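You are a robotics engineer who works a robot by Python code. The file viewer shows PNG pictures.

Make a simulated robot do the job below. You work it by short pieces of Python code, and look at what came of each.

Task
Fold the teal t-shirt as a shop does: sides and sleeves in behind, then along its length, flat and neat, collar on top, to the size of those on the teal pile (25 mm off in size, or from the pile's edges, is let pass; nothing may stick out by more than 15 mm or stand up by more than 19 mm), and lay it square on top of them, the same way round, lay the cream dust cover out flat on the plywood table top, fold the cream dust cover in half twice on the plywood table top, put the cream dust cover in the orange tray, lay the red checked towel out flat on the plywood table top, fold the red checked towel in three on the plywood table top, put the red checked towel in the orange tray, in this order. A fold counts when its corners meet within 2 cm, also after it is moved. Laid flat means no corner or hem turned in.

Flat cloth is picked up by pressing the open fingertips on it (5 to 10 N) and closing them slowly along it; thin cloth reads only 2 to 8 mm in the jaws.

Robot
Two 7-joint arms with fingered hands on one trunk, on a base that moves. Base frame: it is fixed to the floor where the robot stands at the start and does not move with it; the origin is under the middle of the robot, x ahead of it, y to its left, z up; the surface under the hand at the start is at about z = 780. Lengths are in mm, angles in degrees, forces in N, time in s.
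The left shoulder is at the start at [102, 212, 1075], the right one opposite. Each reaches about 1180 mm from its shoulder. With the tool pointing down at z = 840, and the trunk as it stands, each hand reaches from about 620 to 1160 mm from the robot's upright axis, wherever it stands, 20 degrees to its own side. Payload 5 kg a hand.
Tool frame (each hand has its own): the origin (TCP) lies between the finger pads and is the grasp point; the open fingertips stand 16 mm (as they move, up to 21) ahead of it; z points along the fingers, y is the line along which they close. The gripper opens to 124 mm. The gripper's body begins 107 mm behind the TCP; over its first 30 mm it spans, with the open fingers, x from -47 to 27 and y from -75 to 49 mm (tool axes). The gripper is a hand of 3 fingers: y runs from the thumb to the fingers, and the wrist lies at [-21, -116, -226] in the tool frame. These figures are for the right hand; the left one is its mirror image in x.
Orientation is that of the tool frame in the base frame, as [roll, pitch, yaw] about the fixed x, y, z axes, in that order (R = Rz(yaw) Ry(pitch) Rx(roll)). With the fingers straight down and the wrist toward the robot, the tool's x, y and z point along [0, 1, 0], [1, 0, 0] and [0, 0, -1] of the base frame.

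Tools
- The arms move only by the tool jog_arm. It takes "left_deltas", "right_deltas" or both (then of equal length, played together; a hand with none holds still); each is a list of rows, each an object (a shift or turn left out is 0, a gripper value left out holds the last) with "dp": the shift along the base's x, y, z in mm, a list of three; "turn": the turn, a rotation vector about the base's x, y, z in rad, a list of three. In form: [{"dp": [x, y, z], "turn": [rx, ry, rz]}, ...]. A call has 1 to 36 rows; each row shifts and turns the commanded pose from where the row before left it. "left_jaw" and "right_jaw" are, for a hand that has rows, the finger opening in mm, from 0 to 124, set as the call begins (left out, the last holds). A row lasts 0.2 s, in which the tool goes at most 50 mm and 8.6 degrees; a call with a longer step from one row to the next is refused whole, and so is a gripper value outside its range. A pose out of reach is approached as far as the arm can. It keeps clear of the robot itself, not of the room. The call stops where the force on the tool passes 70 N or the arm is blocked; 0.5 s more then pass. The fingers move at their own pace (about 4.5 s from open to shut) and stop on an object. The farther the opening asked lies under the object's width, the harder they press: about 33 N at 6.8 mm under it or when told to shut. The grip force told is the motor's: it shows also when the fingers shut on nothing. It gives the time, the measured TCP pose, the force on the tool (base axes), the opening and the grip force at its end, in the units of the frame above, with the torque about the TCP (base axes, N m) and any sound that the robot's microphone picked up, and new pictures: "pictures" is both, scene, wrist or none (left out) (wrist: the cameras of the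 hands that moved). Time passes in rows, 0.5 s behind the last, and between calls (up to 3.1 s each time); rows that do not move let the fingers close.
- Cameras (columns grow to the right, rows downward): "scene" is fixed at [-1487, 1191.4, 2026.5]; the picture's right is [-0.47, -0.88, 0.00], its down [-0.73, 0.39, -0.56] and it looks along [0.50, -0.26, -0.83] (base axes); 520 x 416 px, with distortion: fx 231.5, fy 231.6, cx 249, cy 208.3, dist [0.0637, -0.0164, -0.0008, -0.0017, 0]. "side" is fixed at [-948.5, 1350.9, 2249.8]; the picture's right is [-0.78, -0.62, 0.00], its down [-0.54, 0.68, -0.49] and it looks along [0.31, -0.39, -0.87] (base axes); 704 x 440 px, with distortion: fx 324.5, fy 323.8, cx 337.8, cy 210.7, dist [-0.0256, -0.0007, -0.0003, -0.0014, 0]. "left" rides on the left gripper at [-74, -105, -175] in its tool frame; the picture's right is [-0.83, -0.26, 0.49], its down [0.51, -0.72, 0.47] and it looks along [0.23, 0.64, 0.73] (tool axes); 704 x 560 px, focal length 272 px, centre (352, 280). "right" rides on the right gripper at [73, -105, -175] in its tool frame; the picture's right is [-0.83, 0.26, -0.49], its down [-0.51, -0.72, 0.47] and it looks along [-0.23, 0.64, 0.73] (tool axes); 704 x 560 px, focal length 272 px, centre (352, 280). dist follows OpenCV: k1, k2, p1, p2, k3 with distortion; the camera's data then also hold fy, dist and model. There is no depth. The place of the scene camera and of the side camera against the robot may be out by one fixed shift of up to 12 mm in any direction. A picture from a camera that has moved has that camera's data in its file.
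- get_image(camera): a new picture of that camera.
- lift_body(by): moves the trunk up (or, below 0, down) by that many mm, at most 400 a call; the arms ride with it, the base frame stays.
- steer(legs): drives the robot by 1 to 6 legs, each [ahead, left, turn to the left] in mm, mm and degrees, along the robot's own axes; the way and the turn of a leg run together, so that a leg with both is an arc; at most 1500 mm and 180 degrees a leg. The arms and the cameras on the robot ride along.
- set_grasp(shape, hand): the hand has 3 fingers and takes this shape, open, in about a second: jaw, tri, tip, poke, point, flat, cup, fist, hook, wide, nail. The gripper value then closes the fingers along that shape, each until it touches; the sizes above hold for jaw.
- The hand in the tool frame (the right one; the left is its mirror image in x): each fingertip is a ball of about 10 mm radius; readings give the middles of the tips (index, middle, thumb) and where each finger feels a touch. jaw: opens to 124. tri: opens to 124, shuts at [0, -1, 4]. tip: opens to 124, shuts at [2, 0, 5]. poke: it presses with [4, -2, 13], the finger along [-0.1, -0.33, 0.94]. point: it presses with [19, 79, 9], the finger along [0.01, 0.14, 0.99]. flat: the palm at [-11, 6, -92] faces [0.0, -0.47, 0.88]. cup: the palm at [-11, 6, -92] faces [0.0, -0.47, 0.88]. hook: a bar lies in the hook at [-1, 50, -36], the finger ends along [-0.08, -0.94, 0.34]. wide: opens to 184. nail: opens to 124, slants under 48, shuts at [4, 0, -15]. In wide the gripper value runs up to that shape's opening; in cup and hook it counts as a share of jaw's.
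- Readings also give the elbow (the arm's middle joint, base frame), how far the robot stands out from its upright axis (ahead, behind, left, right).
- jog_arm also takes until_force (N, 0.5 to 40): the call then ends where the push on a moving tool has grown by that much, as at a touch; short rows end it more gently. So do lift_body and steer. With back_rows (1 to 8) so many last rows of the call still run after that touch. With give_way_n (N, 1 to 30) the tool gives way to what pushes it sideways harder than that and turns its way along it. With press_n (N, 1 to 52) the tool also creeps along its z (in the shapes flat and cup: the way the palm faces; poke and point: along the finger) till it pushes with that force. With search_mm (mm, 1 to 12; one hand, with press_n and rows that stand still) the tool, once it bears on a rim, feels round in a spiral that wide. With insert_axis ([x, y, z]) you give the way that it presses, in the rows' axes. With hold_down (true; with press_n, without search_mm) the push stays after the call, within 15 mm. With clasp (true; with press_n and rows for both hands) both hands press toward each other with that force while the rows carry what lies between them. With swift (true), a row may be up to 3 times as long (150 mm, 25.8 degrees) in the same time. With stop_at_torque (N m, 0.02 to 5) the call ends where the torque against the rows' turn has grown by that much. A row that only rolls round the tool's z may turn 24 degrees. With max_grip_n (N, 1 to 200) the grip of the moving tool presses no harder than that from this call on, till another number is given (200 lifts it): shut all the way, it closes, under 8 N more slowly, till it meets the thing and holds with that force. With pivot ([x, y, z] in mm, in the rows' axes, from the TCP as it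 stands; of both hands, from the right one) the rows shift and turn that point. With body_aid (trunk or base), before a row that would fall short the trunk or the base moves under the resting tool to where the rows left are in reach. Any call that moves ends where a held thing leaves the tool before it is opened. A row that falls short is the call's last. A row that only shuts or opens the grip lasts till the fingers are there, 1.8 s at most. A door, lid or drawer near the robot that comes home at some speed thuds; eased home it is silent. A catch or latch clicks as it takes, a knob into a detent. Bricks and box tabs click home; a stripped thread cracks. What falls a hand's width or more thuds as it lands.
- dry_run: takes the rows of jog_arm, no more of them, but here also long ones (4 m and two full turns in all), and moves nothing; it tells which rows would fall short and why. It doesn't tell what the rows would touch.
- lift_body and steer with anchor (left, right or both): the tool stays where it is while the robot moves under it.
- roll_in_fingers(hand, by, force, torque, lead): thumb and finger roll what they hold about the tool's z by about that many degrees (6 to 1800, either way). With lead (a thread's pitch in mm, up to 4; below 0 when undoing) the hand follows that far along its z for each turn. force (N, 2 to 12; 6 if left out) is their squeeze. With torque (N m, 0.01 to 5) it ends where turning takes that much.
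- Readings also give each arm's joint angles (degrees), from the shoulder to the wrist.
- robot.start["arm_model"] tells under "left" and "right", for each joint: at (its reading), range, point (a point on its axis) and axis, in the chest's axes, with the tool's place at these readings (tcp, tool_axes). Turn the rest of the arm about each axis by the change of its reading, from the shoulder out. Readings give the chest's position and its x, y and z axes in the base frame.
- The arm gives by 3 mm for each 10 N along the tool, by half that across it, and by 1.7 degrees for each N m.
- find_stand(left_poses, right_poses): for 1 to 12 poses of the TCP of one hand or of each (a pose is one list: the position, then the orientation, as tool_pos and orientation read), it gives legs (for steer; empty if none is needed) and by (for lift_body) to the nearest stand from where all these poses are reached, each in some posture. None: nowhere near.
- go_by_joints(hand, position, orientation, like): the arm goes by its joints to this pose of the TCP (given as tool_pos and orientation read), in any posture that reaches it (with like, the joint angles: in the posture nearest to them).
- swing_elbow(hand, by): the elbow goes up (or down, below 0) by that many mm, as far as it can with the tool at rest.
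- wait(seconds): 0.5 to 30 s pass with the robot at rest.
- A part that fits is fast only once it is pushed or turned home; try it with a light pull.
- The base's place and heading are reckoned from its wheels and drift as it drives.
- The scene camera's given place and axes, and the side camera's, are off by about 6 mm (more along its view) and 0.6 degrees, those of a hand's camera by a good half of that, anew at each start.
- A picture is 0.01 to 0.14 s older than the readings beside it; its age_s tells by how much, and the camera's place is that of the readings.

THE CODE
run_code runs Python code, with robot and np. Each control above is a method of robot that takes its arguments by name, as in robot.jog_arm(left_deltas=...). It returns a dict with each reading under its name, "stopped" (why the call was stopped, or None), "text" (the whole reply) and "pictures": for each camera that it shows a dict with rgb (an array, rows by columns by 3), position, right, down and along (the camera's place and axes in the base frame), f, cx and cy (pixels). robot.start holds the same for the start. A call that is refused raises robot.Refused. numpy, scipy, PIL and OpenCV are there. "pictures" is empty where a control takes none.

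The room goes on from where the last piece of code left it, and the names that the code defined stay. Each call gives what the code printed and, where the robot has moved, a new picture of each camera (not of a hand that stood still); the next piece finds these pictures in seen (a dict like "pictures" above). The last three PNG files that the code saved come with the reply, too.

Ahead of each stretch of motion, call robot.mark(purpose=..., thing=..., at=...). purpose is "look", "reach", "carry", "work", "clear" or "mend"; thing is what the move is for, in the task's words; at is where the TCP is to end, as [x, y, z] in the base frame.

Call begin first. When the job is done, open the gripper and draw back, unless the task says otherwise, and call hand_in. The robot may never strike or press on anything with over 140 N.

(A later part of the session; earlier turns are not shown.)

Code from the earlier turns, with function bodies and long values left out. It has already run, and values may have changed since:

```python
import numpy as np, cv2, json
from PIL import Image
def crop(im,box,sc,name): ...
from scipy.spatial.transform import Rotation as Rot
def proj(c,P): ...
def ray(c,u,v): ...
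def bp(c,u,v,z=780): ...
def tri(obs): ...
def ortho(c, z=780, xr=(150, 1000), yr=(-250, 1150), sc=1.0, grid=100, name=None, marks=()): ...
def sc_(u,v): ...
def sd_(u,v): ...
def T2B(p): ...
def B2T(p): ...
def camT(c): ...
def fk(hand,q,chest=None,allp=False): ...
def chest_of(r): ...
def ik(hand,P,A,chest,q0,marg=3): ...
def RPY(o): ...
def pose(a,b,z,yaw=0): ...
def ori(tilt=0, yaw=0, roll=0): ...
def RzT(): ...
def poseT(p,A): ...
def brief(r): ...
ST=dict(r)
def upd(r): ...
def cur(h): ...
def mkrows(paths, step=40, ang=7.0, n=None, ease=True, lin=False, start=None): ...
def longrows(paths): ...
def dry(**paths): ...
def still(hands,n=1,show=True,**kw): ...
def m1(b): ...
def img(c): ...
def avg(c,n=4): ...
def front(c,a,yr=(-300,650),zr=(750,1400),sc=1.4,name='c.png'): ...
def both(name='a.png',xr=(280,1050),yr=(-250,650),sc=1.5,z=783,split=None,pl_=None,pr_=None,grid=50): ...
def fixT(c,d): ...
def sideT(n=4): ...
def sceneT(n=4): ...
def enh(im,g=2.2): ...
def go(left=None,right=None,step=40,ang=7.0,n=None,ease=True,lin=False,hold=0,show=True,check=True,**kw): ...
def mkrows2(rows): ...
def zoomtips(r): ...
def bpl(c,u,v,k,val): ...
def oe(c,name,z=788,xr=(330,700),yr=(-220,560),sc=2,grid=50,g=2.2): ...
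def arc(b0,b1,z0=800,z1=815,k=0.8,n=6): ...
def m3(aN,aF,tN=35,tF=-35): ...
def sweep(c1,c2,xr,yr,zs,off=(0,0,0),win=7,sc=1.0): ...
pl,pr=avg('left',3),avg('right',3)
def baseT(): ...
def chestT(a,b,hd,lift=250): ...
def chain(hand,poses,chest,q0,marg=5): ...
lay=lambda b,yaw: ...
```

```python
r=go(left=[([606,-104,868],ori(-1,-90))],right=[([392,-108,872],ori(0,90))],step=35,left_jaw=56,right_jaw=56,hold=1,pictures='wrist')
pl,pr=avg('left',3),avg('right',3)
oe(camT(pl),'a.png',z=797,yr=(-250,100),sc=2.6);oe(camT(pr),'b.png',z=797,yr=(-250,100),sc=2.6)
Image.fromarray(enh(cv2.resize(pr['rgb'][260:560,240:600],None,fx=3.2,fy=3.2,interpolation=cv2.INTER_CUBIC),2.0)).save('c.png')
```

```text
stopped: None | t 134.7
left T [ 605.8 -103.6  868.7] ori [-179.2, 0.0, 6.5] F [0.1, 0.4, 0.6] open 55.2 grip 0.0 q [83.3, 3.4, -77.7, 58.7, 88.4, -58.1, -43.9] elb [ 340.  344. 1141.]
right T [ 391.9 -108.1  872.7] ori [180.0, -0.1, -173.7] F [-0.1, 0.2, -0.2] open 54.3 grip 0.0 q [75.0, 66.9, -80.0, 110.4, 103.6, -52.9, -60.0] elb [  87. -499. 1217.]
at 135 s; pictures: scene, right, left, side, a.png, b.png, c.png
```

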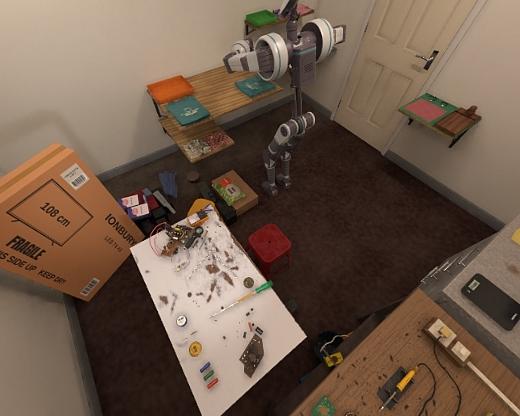

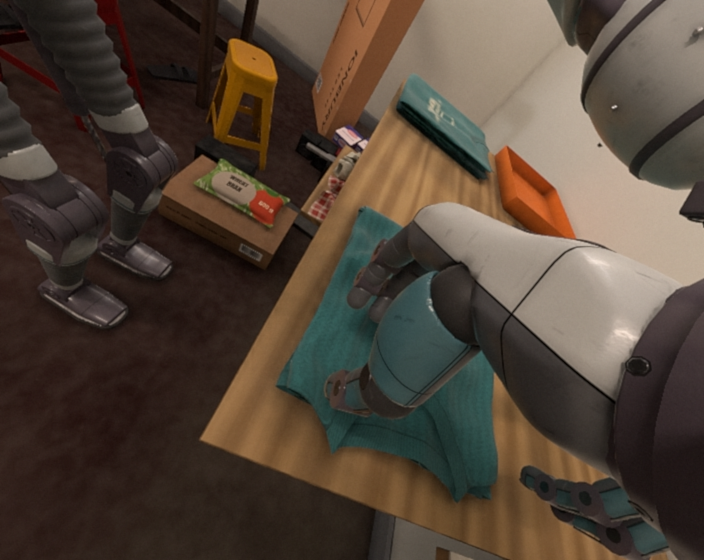

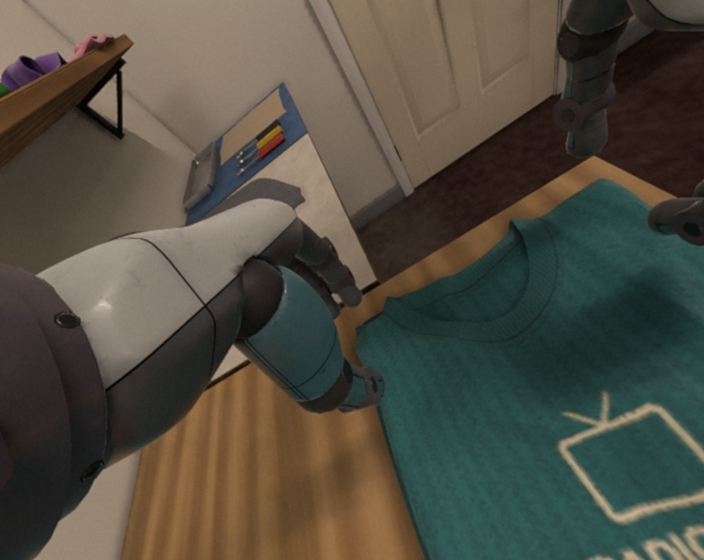

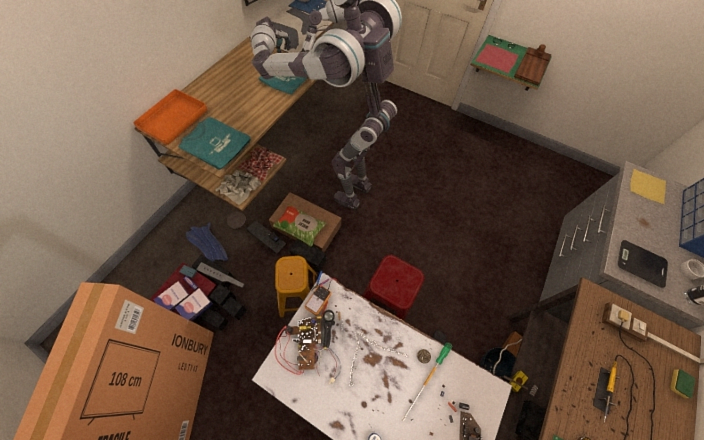

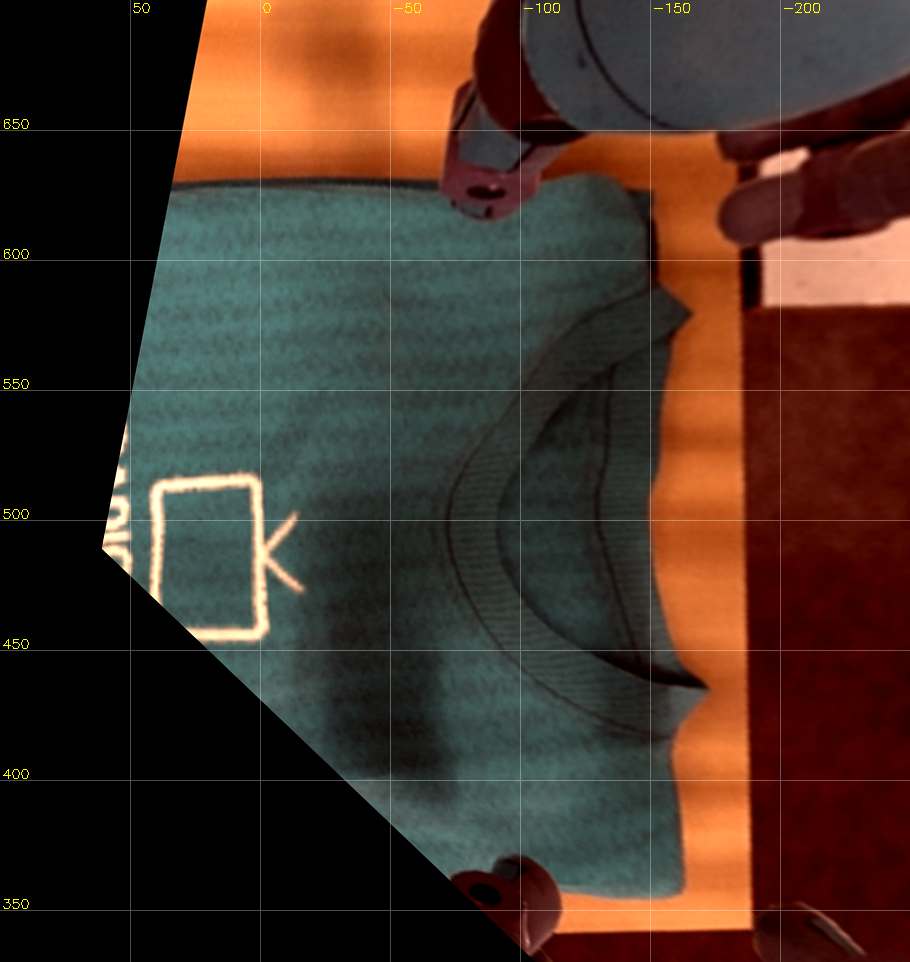

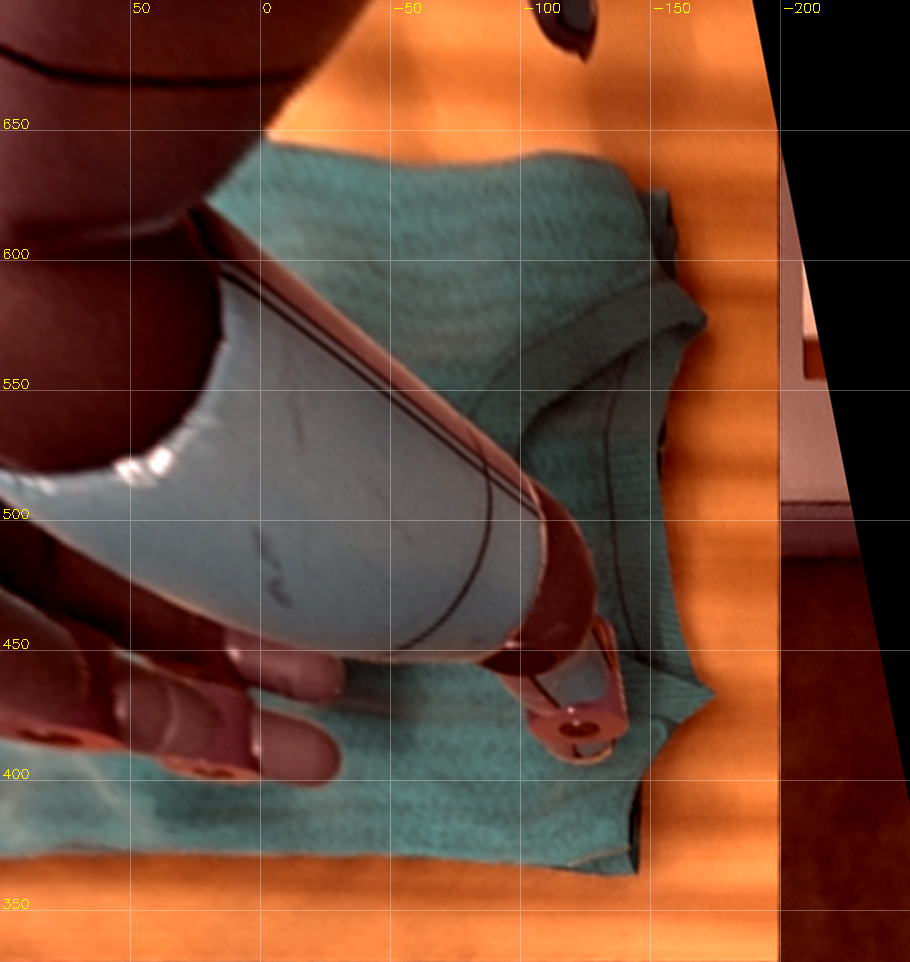

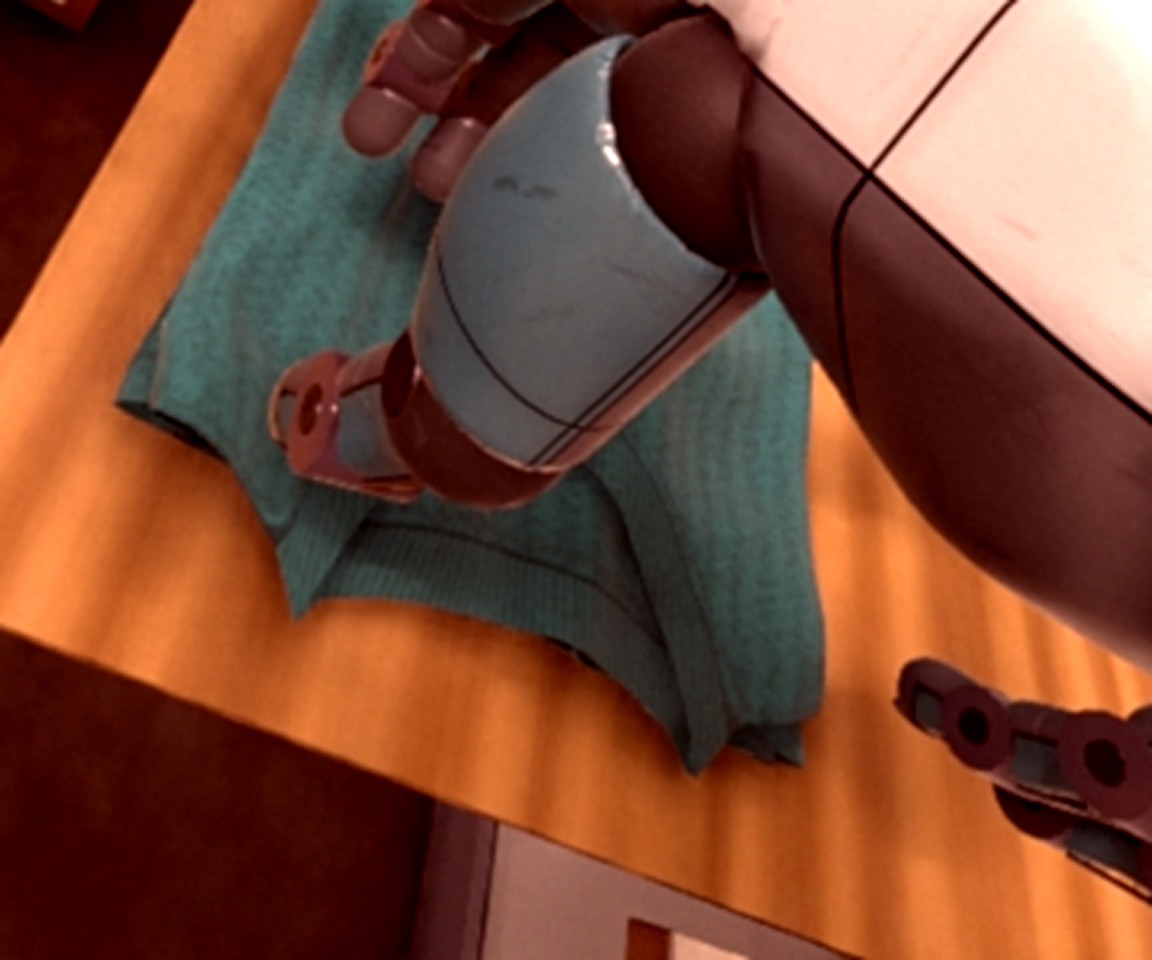

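```python
r=go(left=[([603,-103,815],ori(-1,-90))],right=[([394,-103,817],ori(0,90))],step=20,left_jaw=50,right_jaw=50,show=False)
r=still(['left','right'],8,press_n=9)
robot.mark(purpose='carry',thing='teal t-shirt',at=list(T2B([620,840,850])))
r=still(['left','right'],11,press_n=9,left_jaw=0,right_jaw=0,pictures='wrist')
print(r['left_fingertips'],r['right_fingertips'])
zoomtips(r)
```

```text
stopped: None | t 138.3
left T [ 602.2 -104.2  802.1] ori [-178.9, -0.3, 6.5] F [0.4, -0.2, 8.8] open 48.6 grip 0.0 q [79.0, 1.1, -77.5, 52.8, 86.9, -55.5, -49.1] elb [ 325.  324. 1109.]
right T [ 393.3 -102.1  805. ] ori [179.7, 0.1, -173.8] F [0.8, 0.5, 7.8] open 49.8 grip 0.1 q [69.8, 63.4, -80.6, 105.3, 102.0, -49.0, -63.9] elb [  95. -484. 1184.]
stopped: None | t 143.5
left T [ 601.7 -103.6  802.9] ori [-178.8, -0.3, 6.4] F [-0.4, 0.0, 8.0] open 0.0 grip 33.4 q [79.0, 1.1, -77.4, 52.9, 86.7, -55.6, -49.0] elb [ 325.  324. 1109.]
right T [ 393.3 -101.3  803.8] ori [179.8, 0.0, -173.7] F [-1.2, 1.9, 10.4] open 1.5 grip 32.7 q [69.7, 63.2, -80.5, 105.2, 101.9, -49.1, -63.8] elb [  96. -484. 1183.]
[[-7.6, -0.4, 4.0], [17.4, -0.7, 4.0], [-1.0, -20.6, 2.8]] [[7.4, 8.1, 4.3], [-15.1, 11.1, 4.0], [0.6, -12.4, 3.3]]
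at 144 s; pictures: scene, right, left, side, zl.png, zr.png
```

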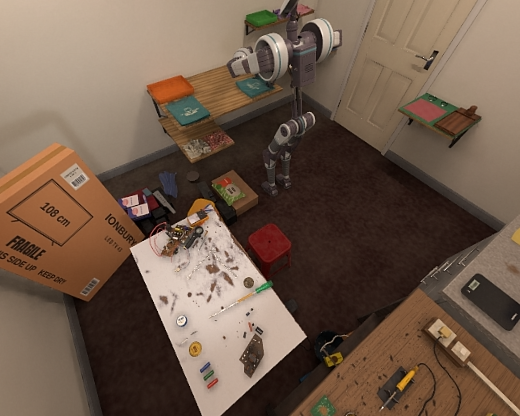

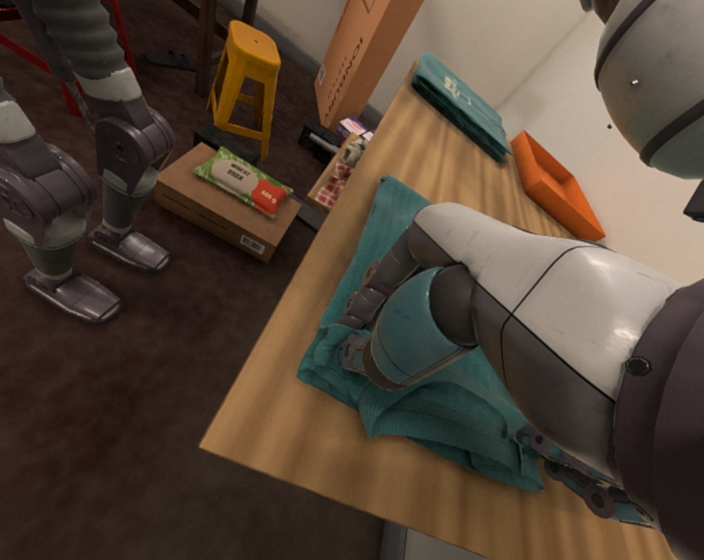

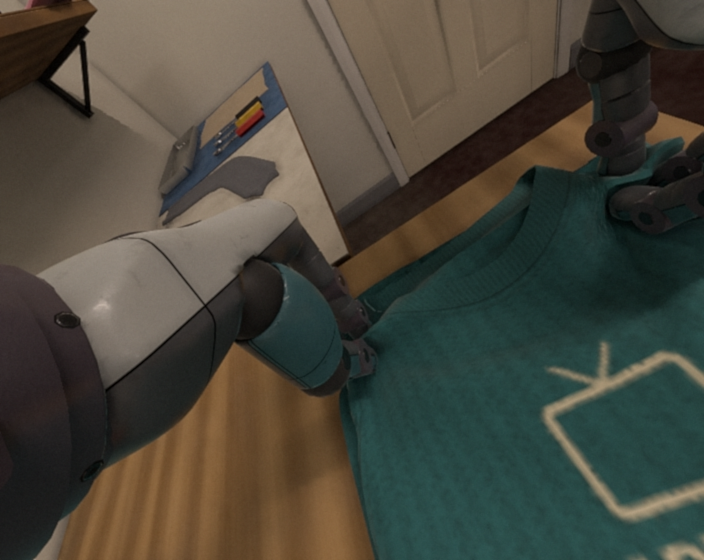

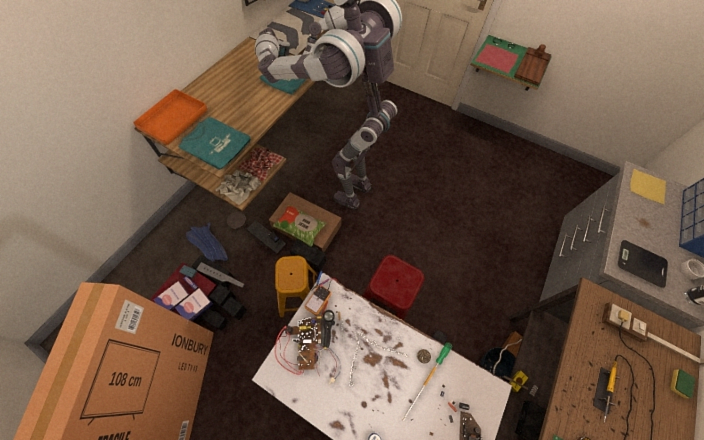

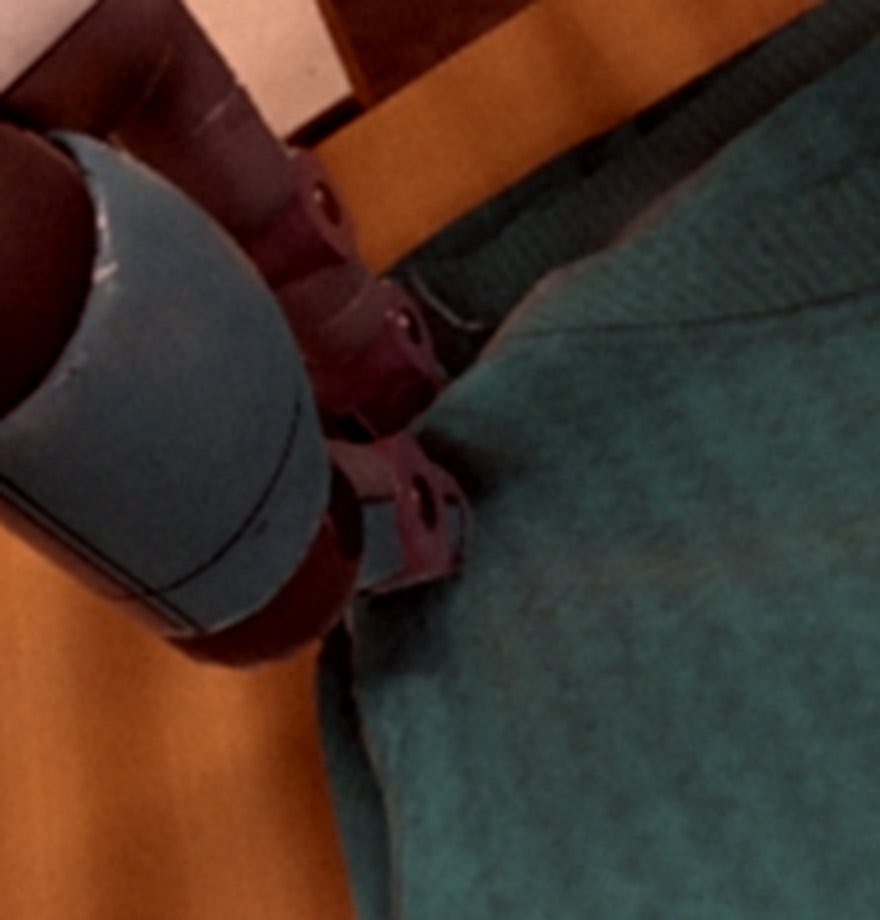

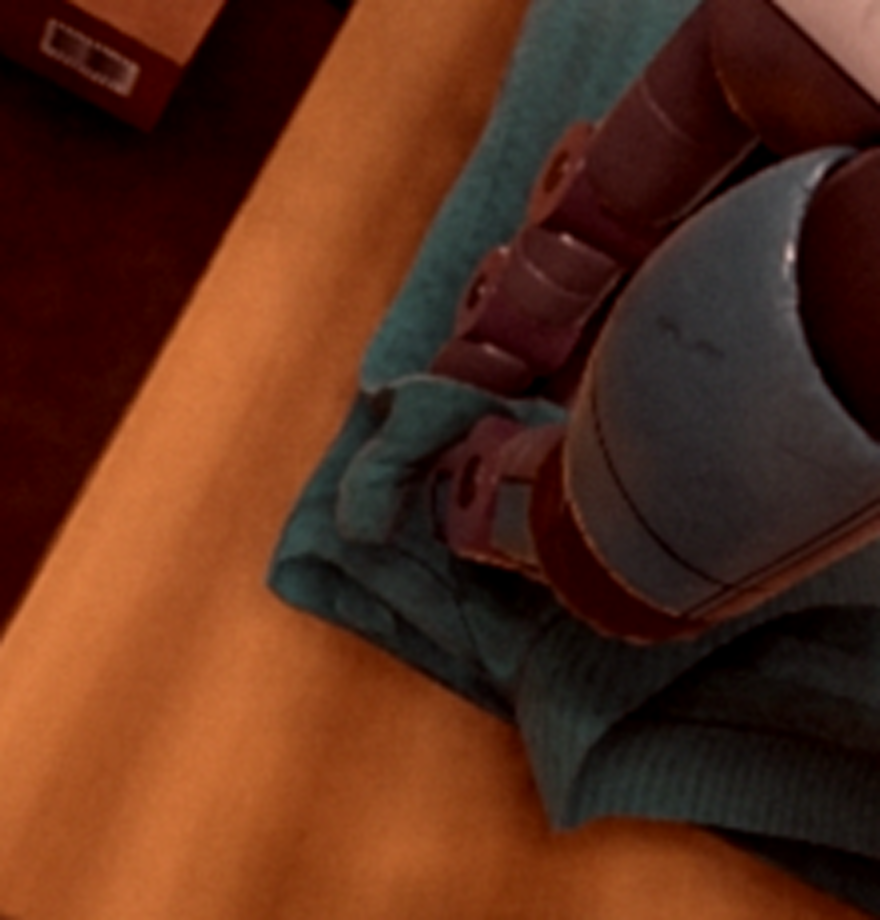

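```python
r=go(left=[([602,-100,842],ori(-1,-90))],right=[([393,-98,844],ori(0,90))],step=10,pictures='wrist')
pl,pr=avg('left',3),avg('right',3)
Image.fromarray(enh(cv2.resize(pr['rgb'][260:560,240:600],None,fx=3.2,fy=3.2,interpolation=cv2.INTER_CUBIC),2.4)).save('c.png')
Image.fromarray(enh(cv2.resize(pl['rgb'][100:500,300:704],None,fx=2.8,fy=2.8,interpolation=cv2.INTER_CUBIC),2.4)).save('b.png')
```

```text
stopped: None | t 146.7
left T [ 603.1 -100.1  837. ] ori [-179.1, 0.1, 6.0] F [-0.5, 0.0, 0.0] open 0.0 grip 32.8 q [80.5, 2.8, -76.2, 56.6, 86.7, -57.9, -46.8] elb [ 331.  339. 1120.]
right T [ 393.8 -100.3  839.8] ori [-180.0, -0.1, -173.7] F [0.5, 0.4, -0.4] open 0.6 grip 32.9 q [71.5, 64.6, -78.9, 108.2, 101.6, -51.6, -60.7] elb [  93. -490. 1196.]
at 147 s; pictures: scene, right, left, side, c.png, b.png
```

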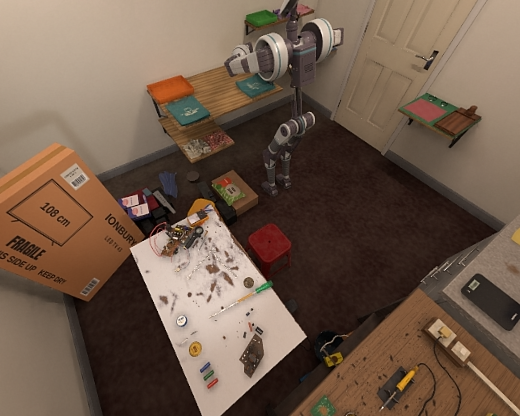

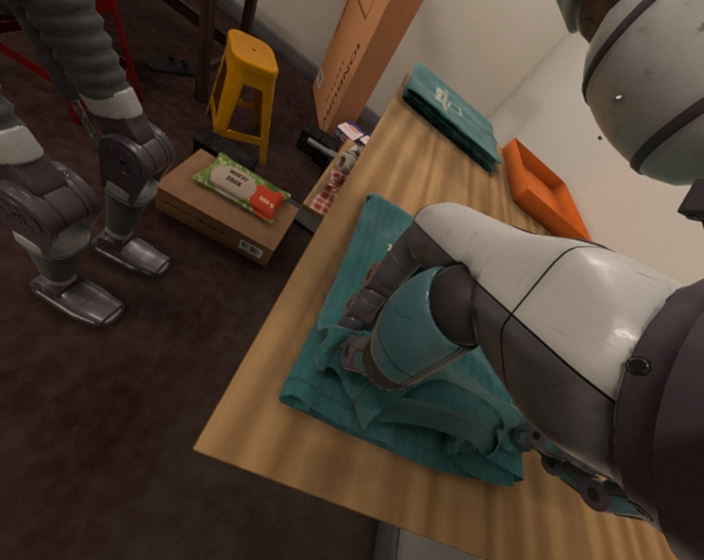

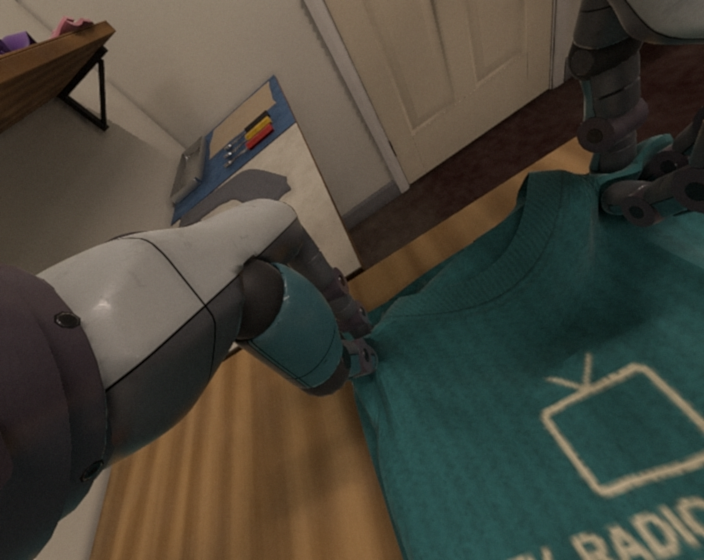

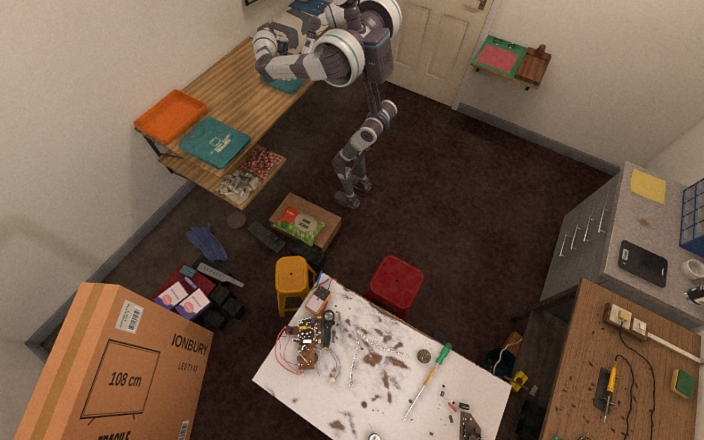

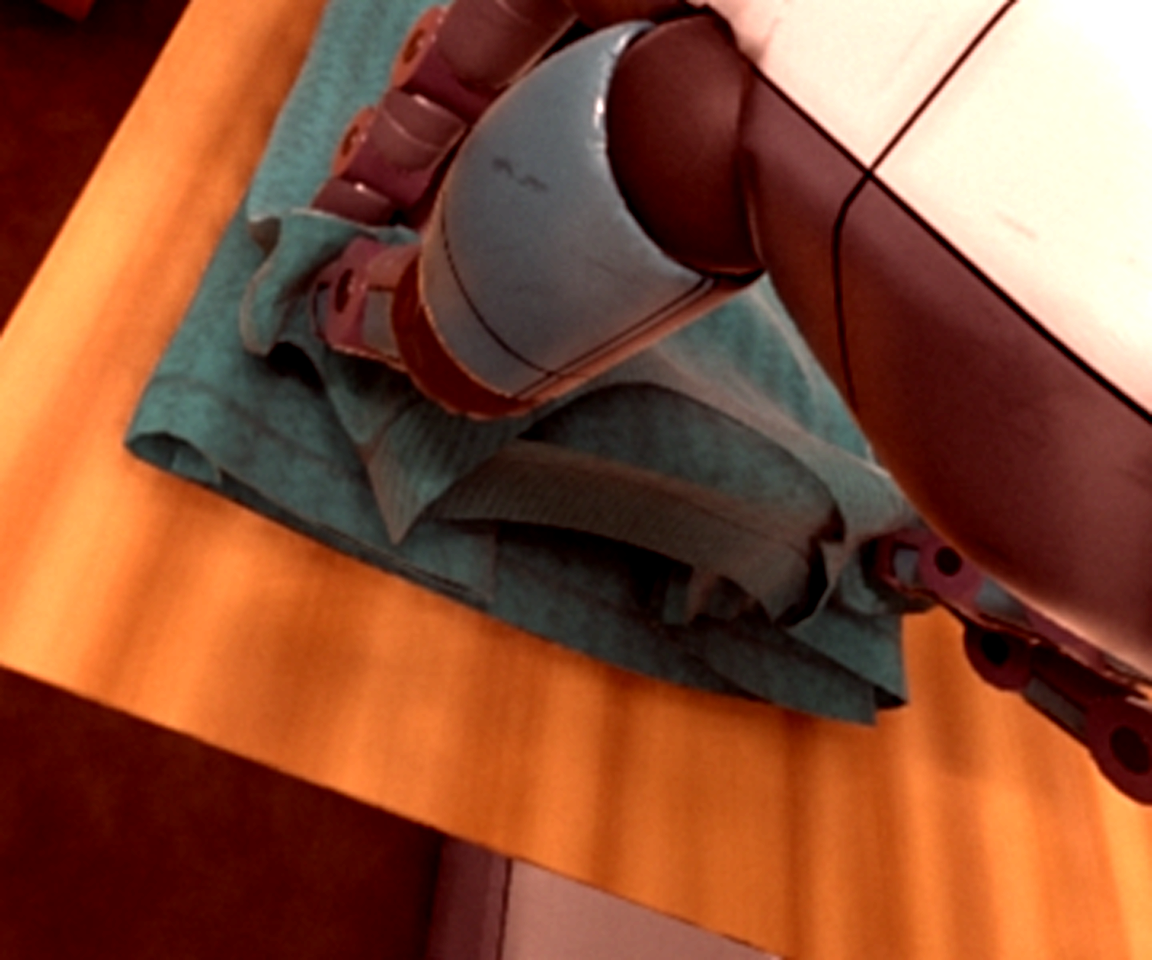

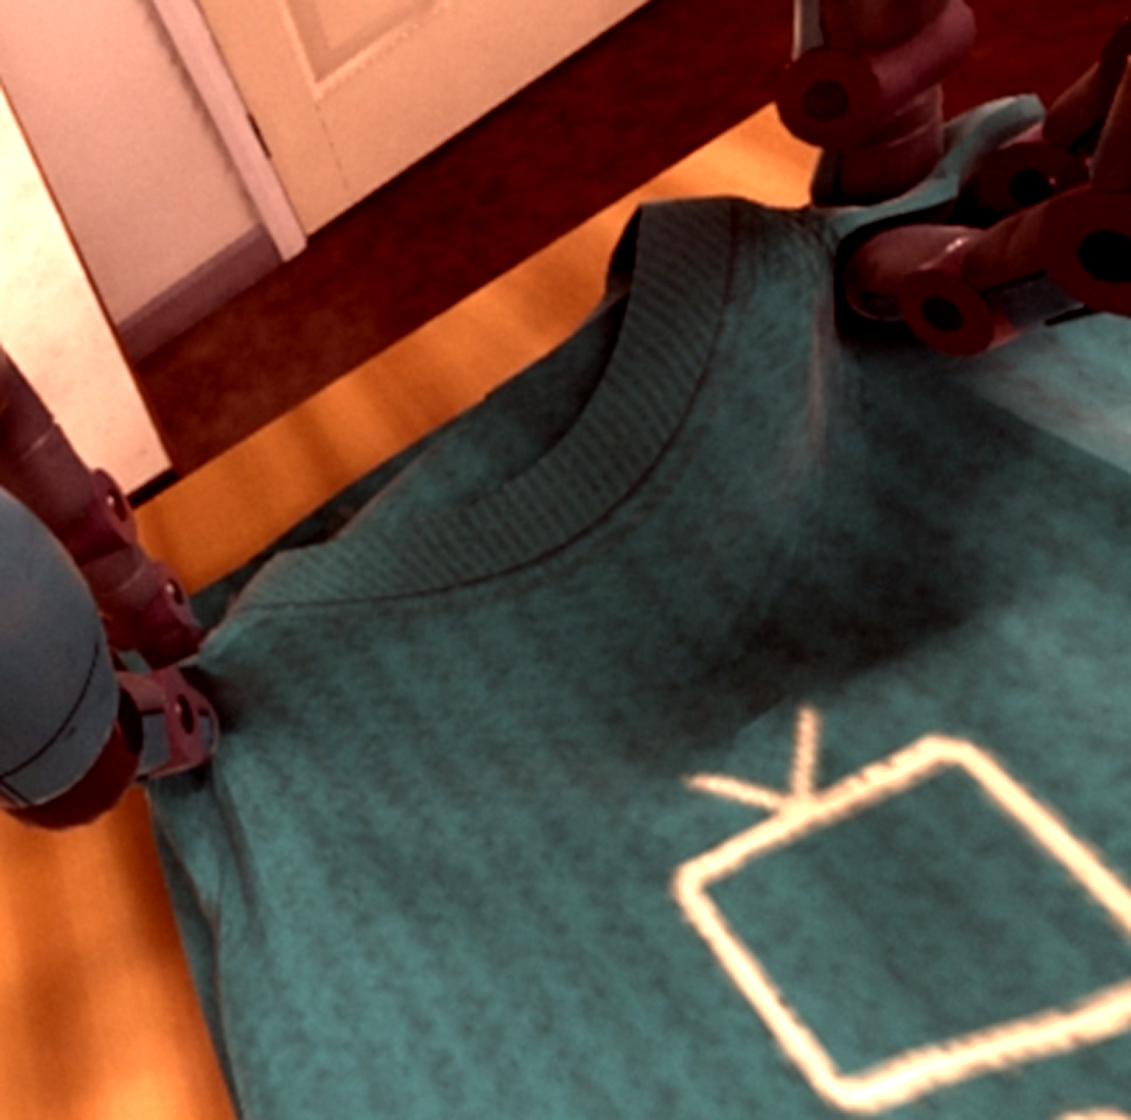

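```python
robot.mark(purpose='mend',thing='teal t-shirt',at=list(T2B([603,-106,806])))
r=go(left=[([603,-106,807],ori(-1,-90))],right=[([394,-103,809],ori(0,90))],step=10,show=False)
r=still(['left','right'],4,press_n=4,show=True)
r=still(['left','right'],8,left_jaw=50,right_jaw=50,pictures='wrist')
pl,pr=avg('left',3),avg('right',3)
Image.fromarray(enh(cv2.resize(pr['rgb'][260:560,240:600],None,fx=3.2,fy=3.2,interpolation=cv2.INTER_CUBIC),2.4)).save('c.png')
Image.fromarray(enh(cv2.resize(pl['rgb'][100:500,300:704],None,fx=2.8,fy=2.8,interpolation=cv2.INTER_CUBIC),2.4)).save('b.png')
```

```text
stopped: None | t 150.2
left T [ 602.6 -105.5  806.1] ori [-179.1, 0.2, 6.5] F [-0.6, 0.6, 3.4] open 0.0 grip 32.9 q [78.6, 0.9, -76.0, 52.8, 86.1, -56.5, -49.0] elb [ 323.  322. 1107.]
right T [ 393.9 -102.   808.3] ori [-179.7, 0.3, -173.7] F [0.6, 0.4, 2.4] open 0.6 grip 32.8 q [69.1, 63.4, -79.2, 106.0, 100.6, -49.7, -62.7] elb [  93. -485. 1182.]
stopped: None | t 153.8
left T [ 602.7 -105.5  805.6] ori [-179.1, 0.1, 6.4] F [0.0, 0.2, 1.2] open 24.9 grip 0.9 q [78.6, 1.0, -76.0, 52.9, 86.1, -56.4, -49.1] elb [ 323.  323. 1107.]
right T [ 393.5 -102.5  807.1] ori [-179.8, 0.3, -173.7] F [0.1, -0.1, 1.1] open 51.3 grip 0.0 q [69.0, 63.4, -79.2, 105.9, 100.6, -49.6, -62.8] elb [  93. -485. 1182.]
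at 154 s; pictures: scene, right, left, side, c.png, b.png
```

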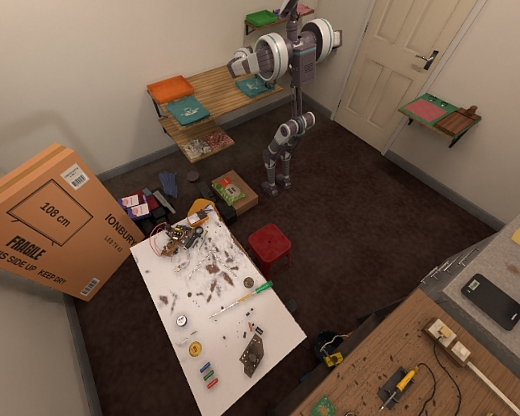

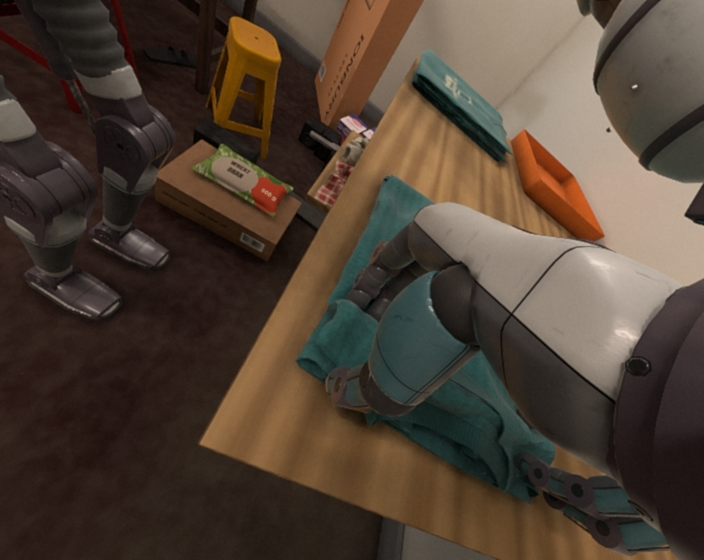

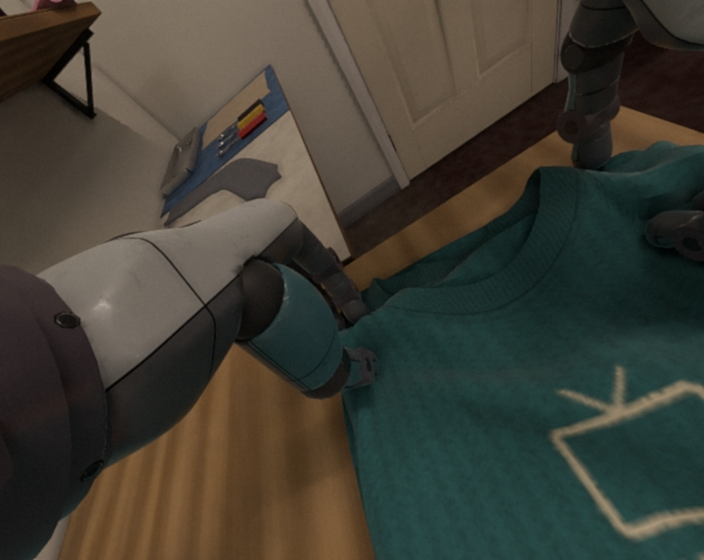

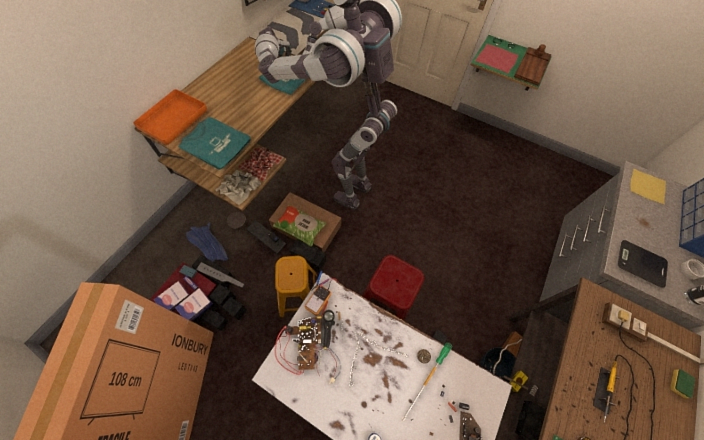

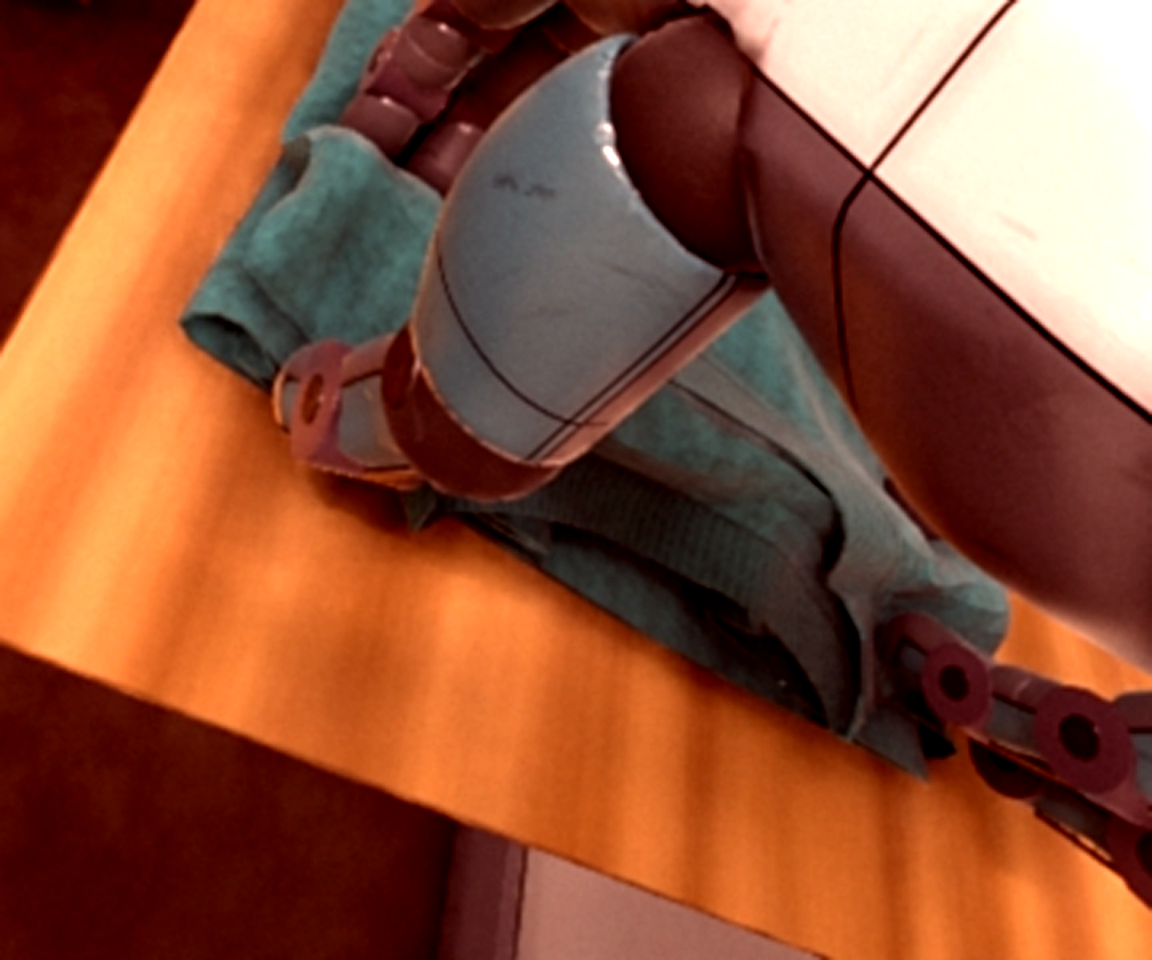

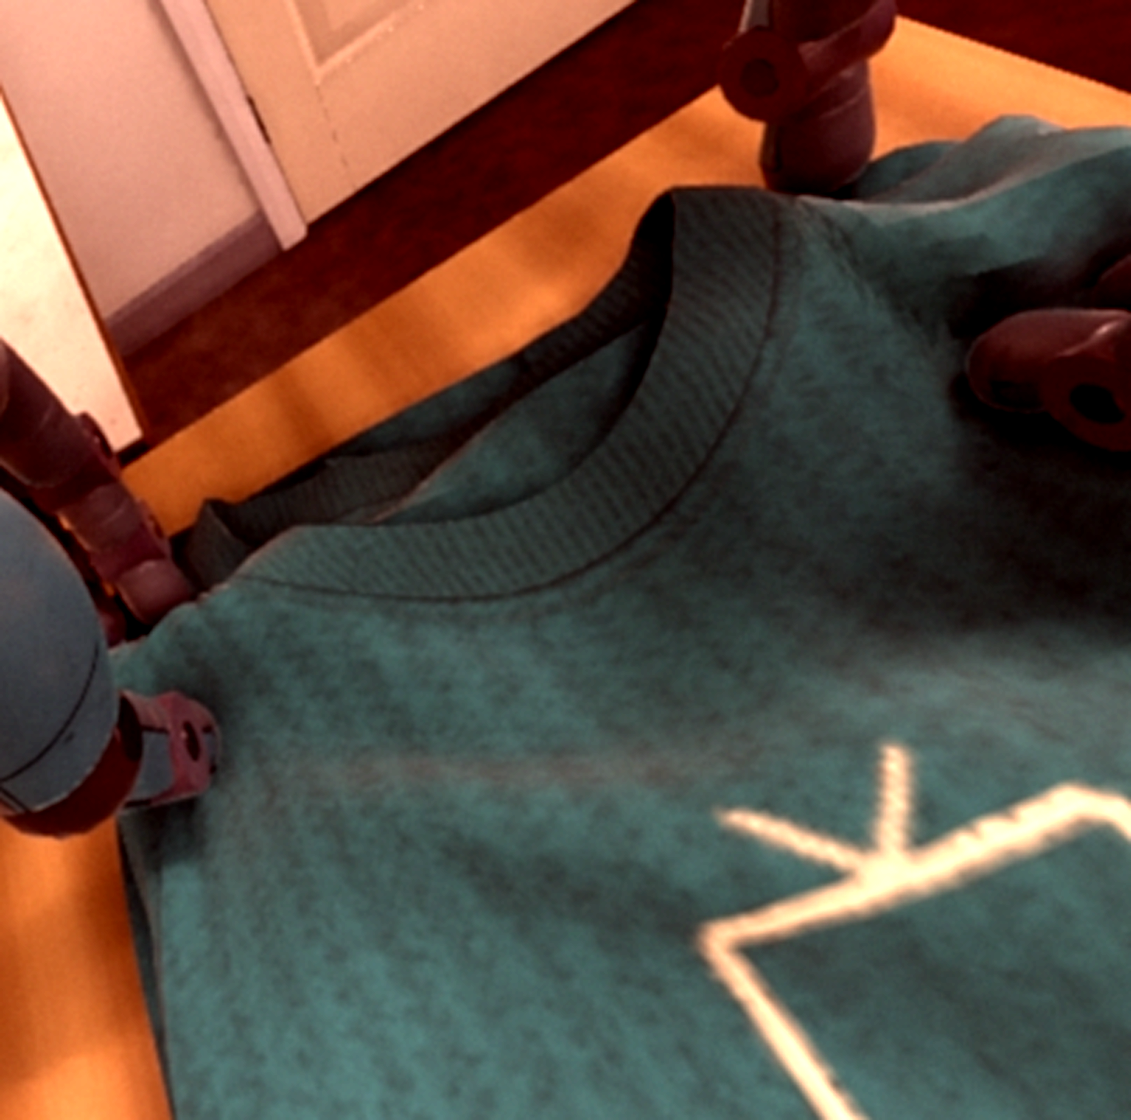

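```python
for n,(u,v) in dict(hem_near=(240+182/3.2,260+322/3.2),hem_far=(240+925/3.2,260+778/3.2),hem_mid=(240+545/3.2,260+568/3.2),tabcorner=(201,444)).items():
    print(n,[bpl(pr,u,v,2,z) for z in(780,786,792)])
oe(camT(pl),'a.png',z=790,yr=(-250,100),sc=2.6);oe(camT(pr),'b.png',z=790,yr=(-250,100),sc=2.6)
```

```text
hem_near [array([ 364., -130.,  780.]), array([ 363., -132.,  786.]), array([ 361., -135.,  792.])]
hem_far [array([ 623., -152.,  780.]), array([ 614., -153.,  786.]), array([ 605., -155.,  792.])]
hem_mid [array([ 478., -145.,  780.]), array([ 473., -147.,  786.]), array([ 469., -149.,  792.])]
tabcorner [array([ 332., -198.,  780.]), array([ 331., -198.,  786.]), array([ 331., -199.,  792.])]
at 154 s; pictures: a.png, b.png
```

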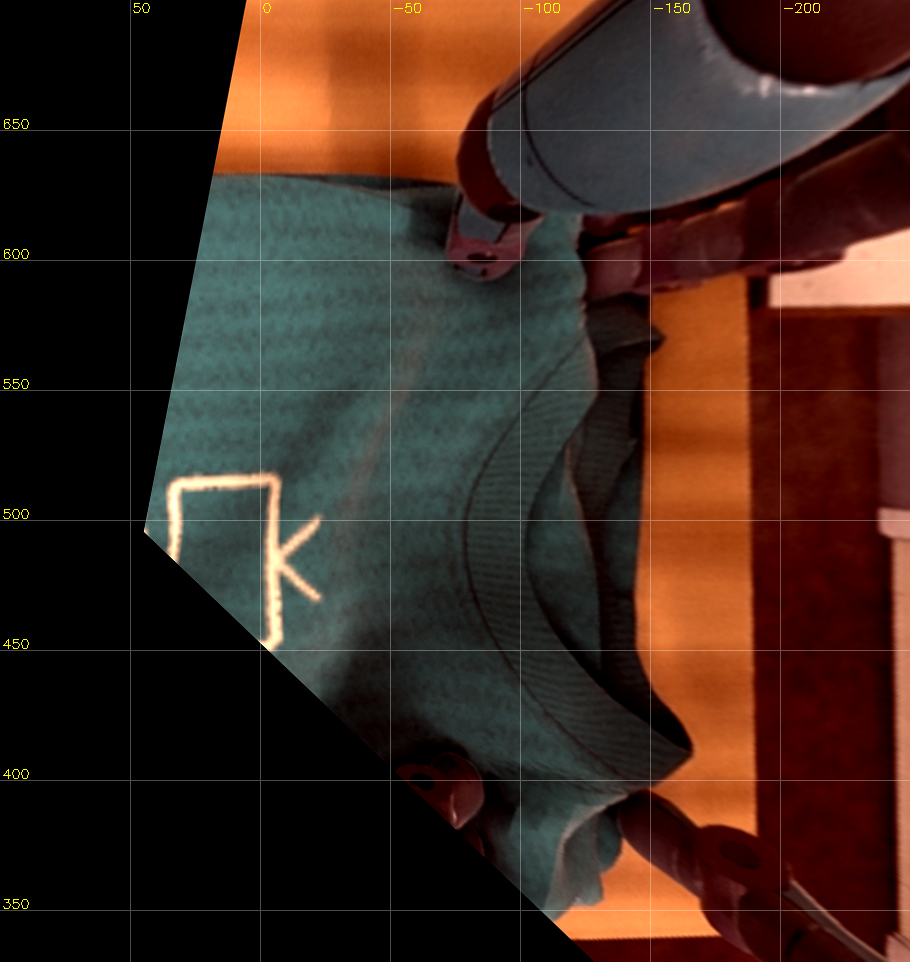

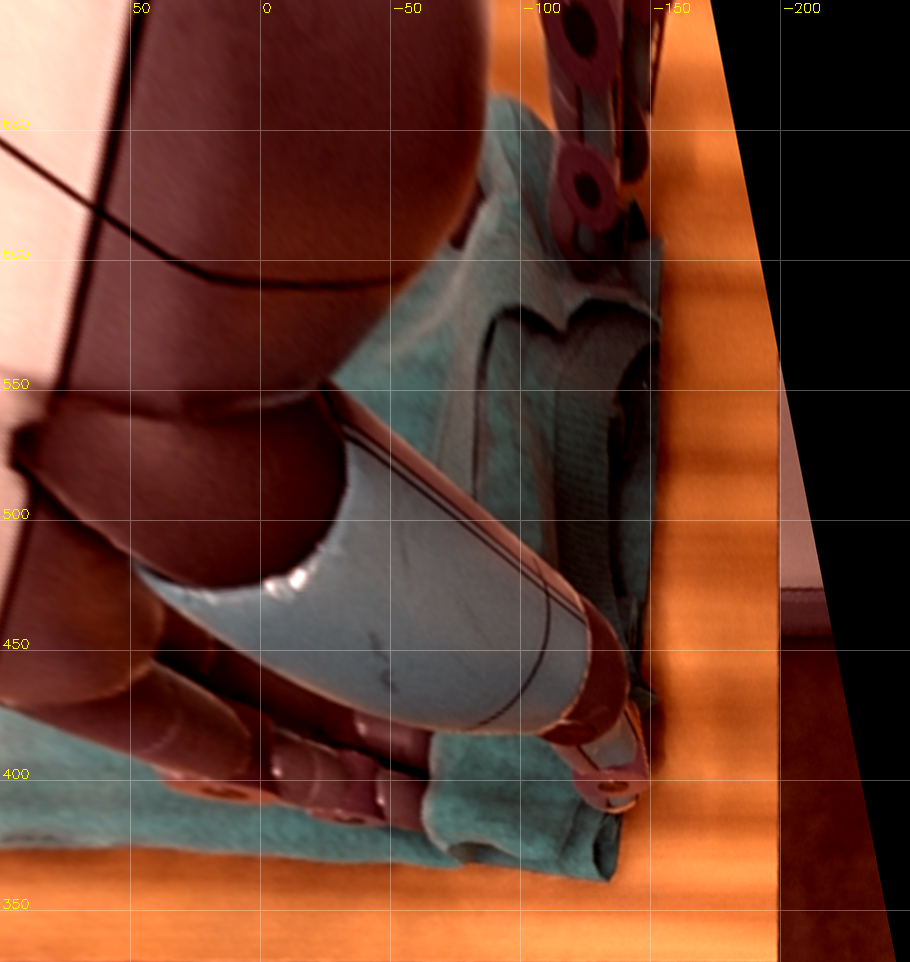

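```python
robot.mark(purpose='mend',thing='teal t-shirt',at=list(T2B([603,-175,814])))
Lp=[([603,-106,815],ori(-1,-90)),([603,-176,813],ori(-1,-90))]; Rp=[([394,-103,817],ori(0,90)),([394,-176,815],ori(0,90))]
dry(left=Lp,right=Rp)
r=go(left=Lp,right=Rp,step=7,lin=True,ease=False,show=False)
r=go(left=[([603,-176,840],ori(-1,-90)),([610,-60,900],ori(0,-90))],right=[([394,-180,842],ori(0,90)),([394,-130,900],ori(0,90))],step=35,pictures='wrist')
pl,pr=avg('left',3),avg('right',3)
oe(camT(pl),'a.png',z=795,yr=(-250,250),sc=2.2);oe(camT(pr),'b.png',z=795,yr=(-250,250),sc=2.2)
Image.fromarray(enh(cv2.resize(pr['rgb'][230:530,220:580],None,fx=3.2,fy=3.2,interpolation=cv2.INTER_CUBIC),2.4)).save('c.png')
```

```text
every row is in reach
left fingertips at the last pose, as now bent (base frame): [[613.0, -129.0, 808.0], [636.0, -129.0, 808.0], [616.0, -85.0, 810.0]]
right fingertips at the last pose, as now bent (base frame): [[399.0, -98.0, 810.0], [422.0, -95.0, 810.0], [415.0, -168.0, 812.0]]
stopped: None | t 158.7
left T [610.  -59.4 900.4] ori [179.9, 0.0, 6.5] F [0.1, 0.3, 0.1] open 50.1 grip 0.0 q [86.9, 9.8, -81.2, 65.1, 94.1, -56.9, -43.3] elb [ 349.  396. 1168.]
right T [ 395.2 -130.   900.3] ori [-179.7, -0.3, -173.6] F [0.2, 0.2, -0.1] open 49.5 grip 0.1 q [73.8, 68.7, -75.3, 110.5, 105.3, -57.0, -60.9] elb [  73. -506. 1223.]
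at 159 s; pictures: scene, right, left, side, a.png, b.png, c.png
```

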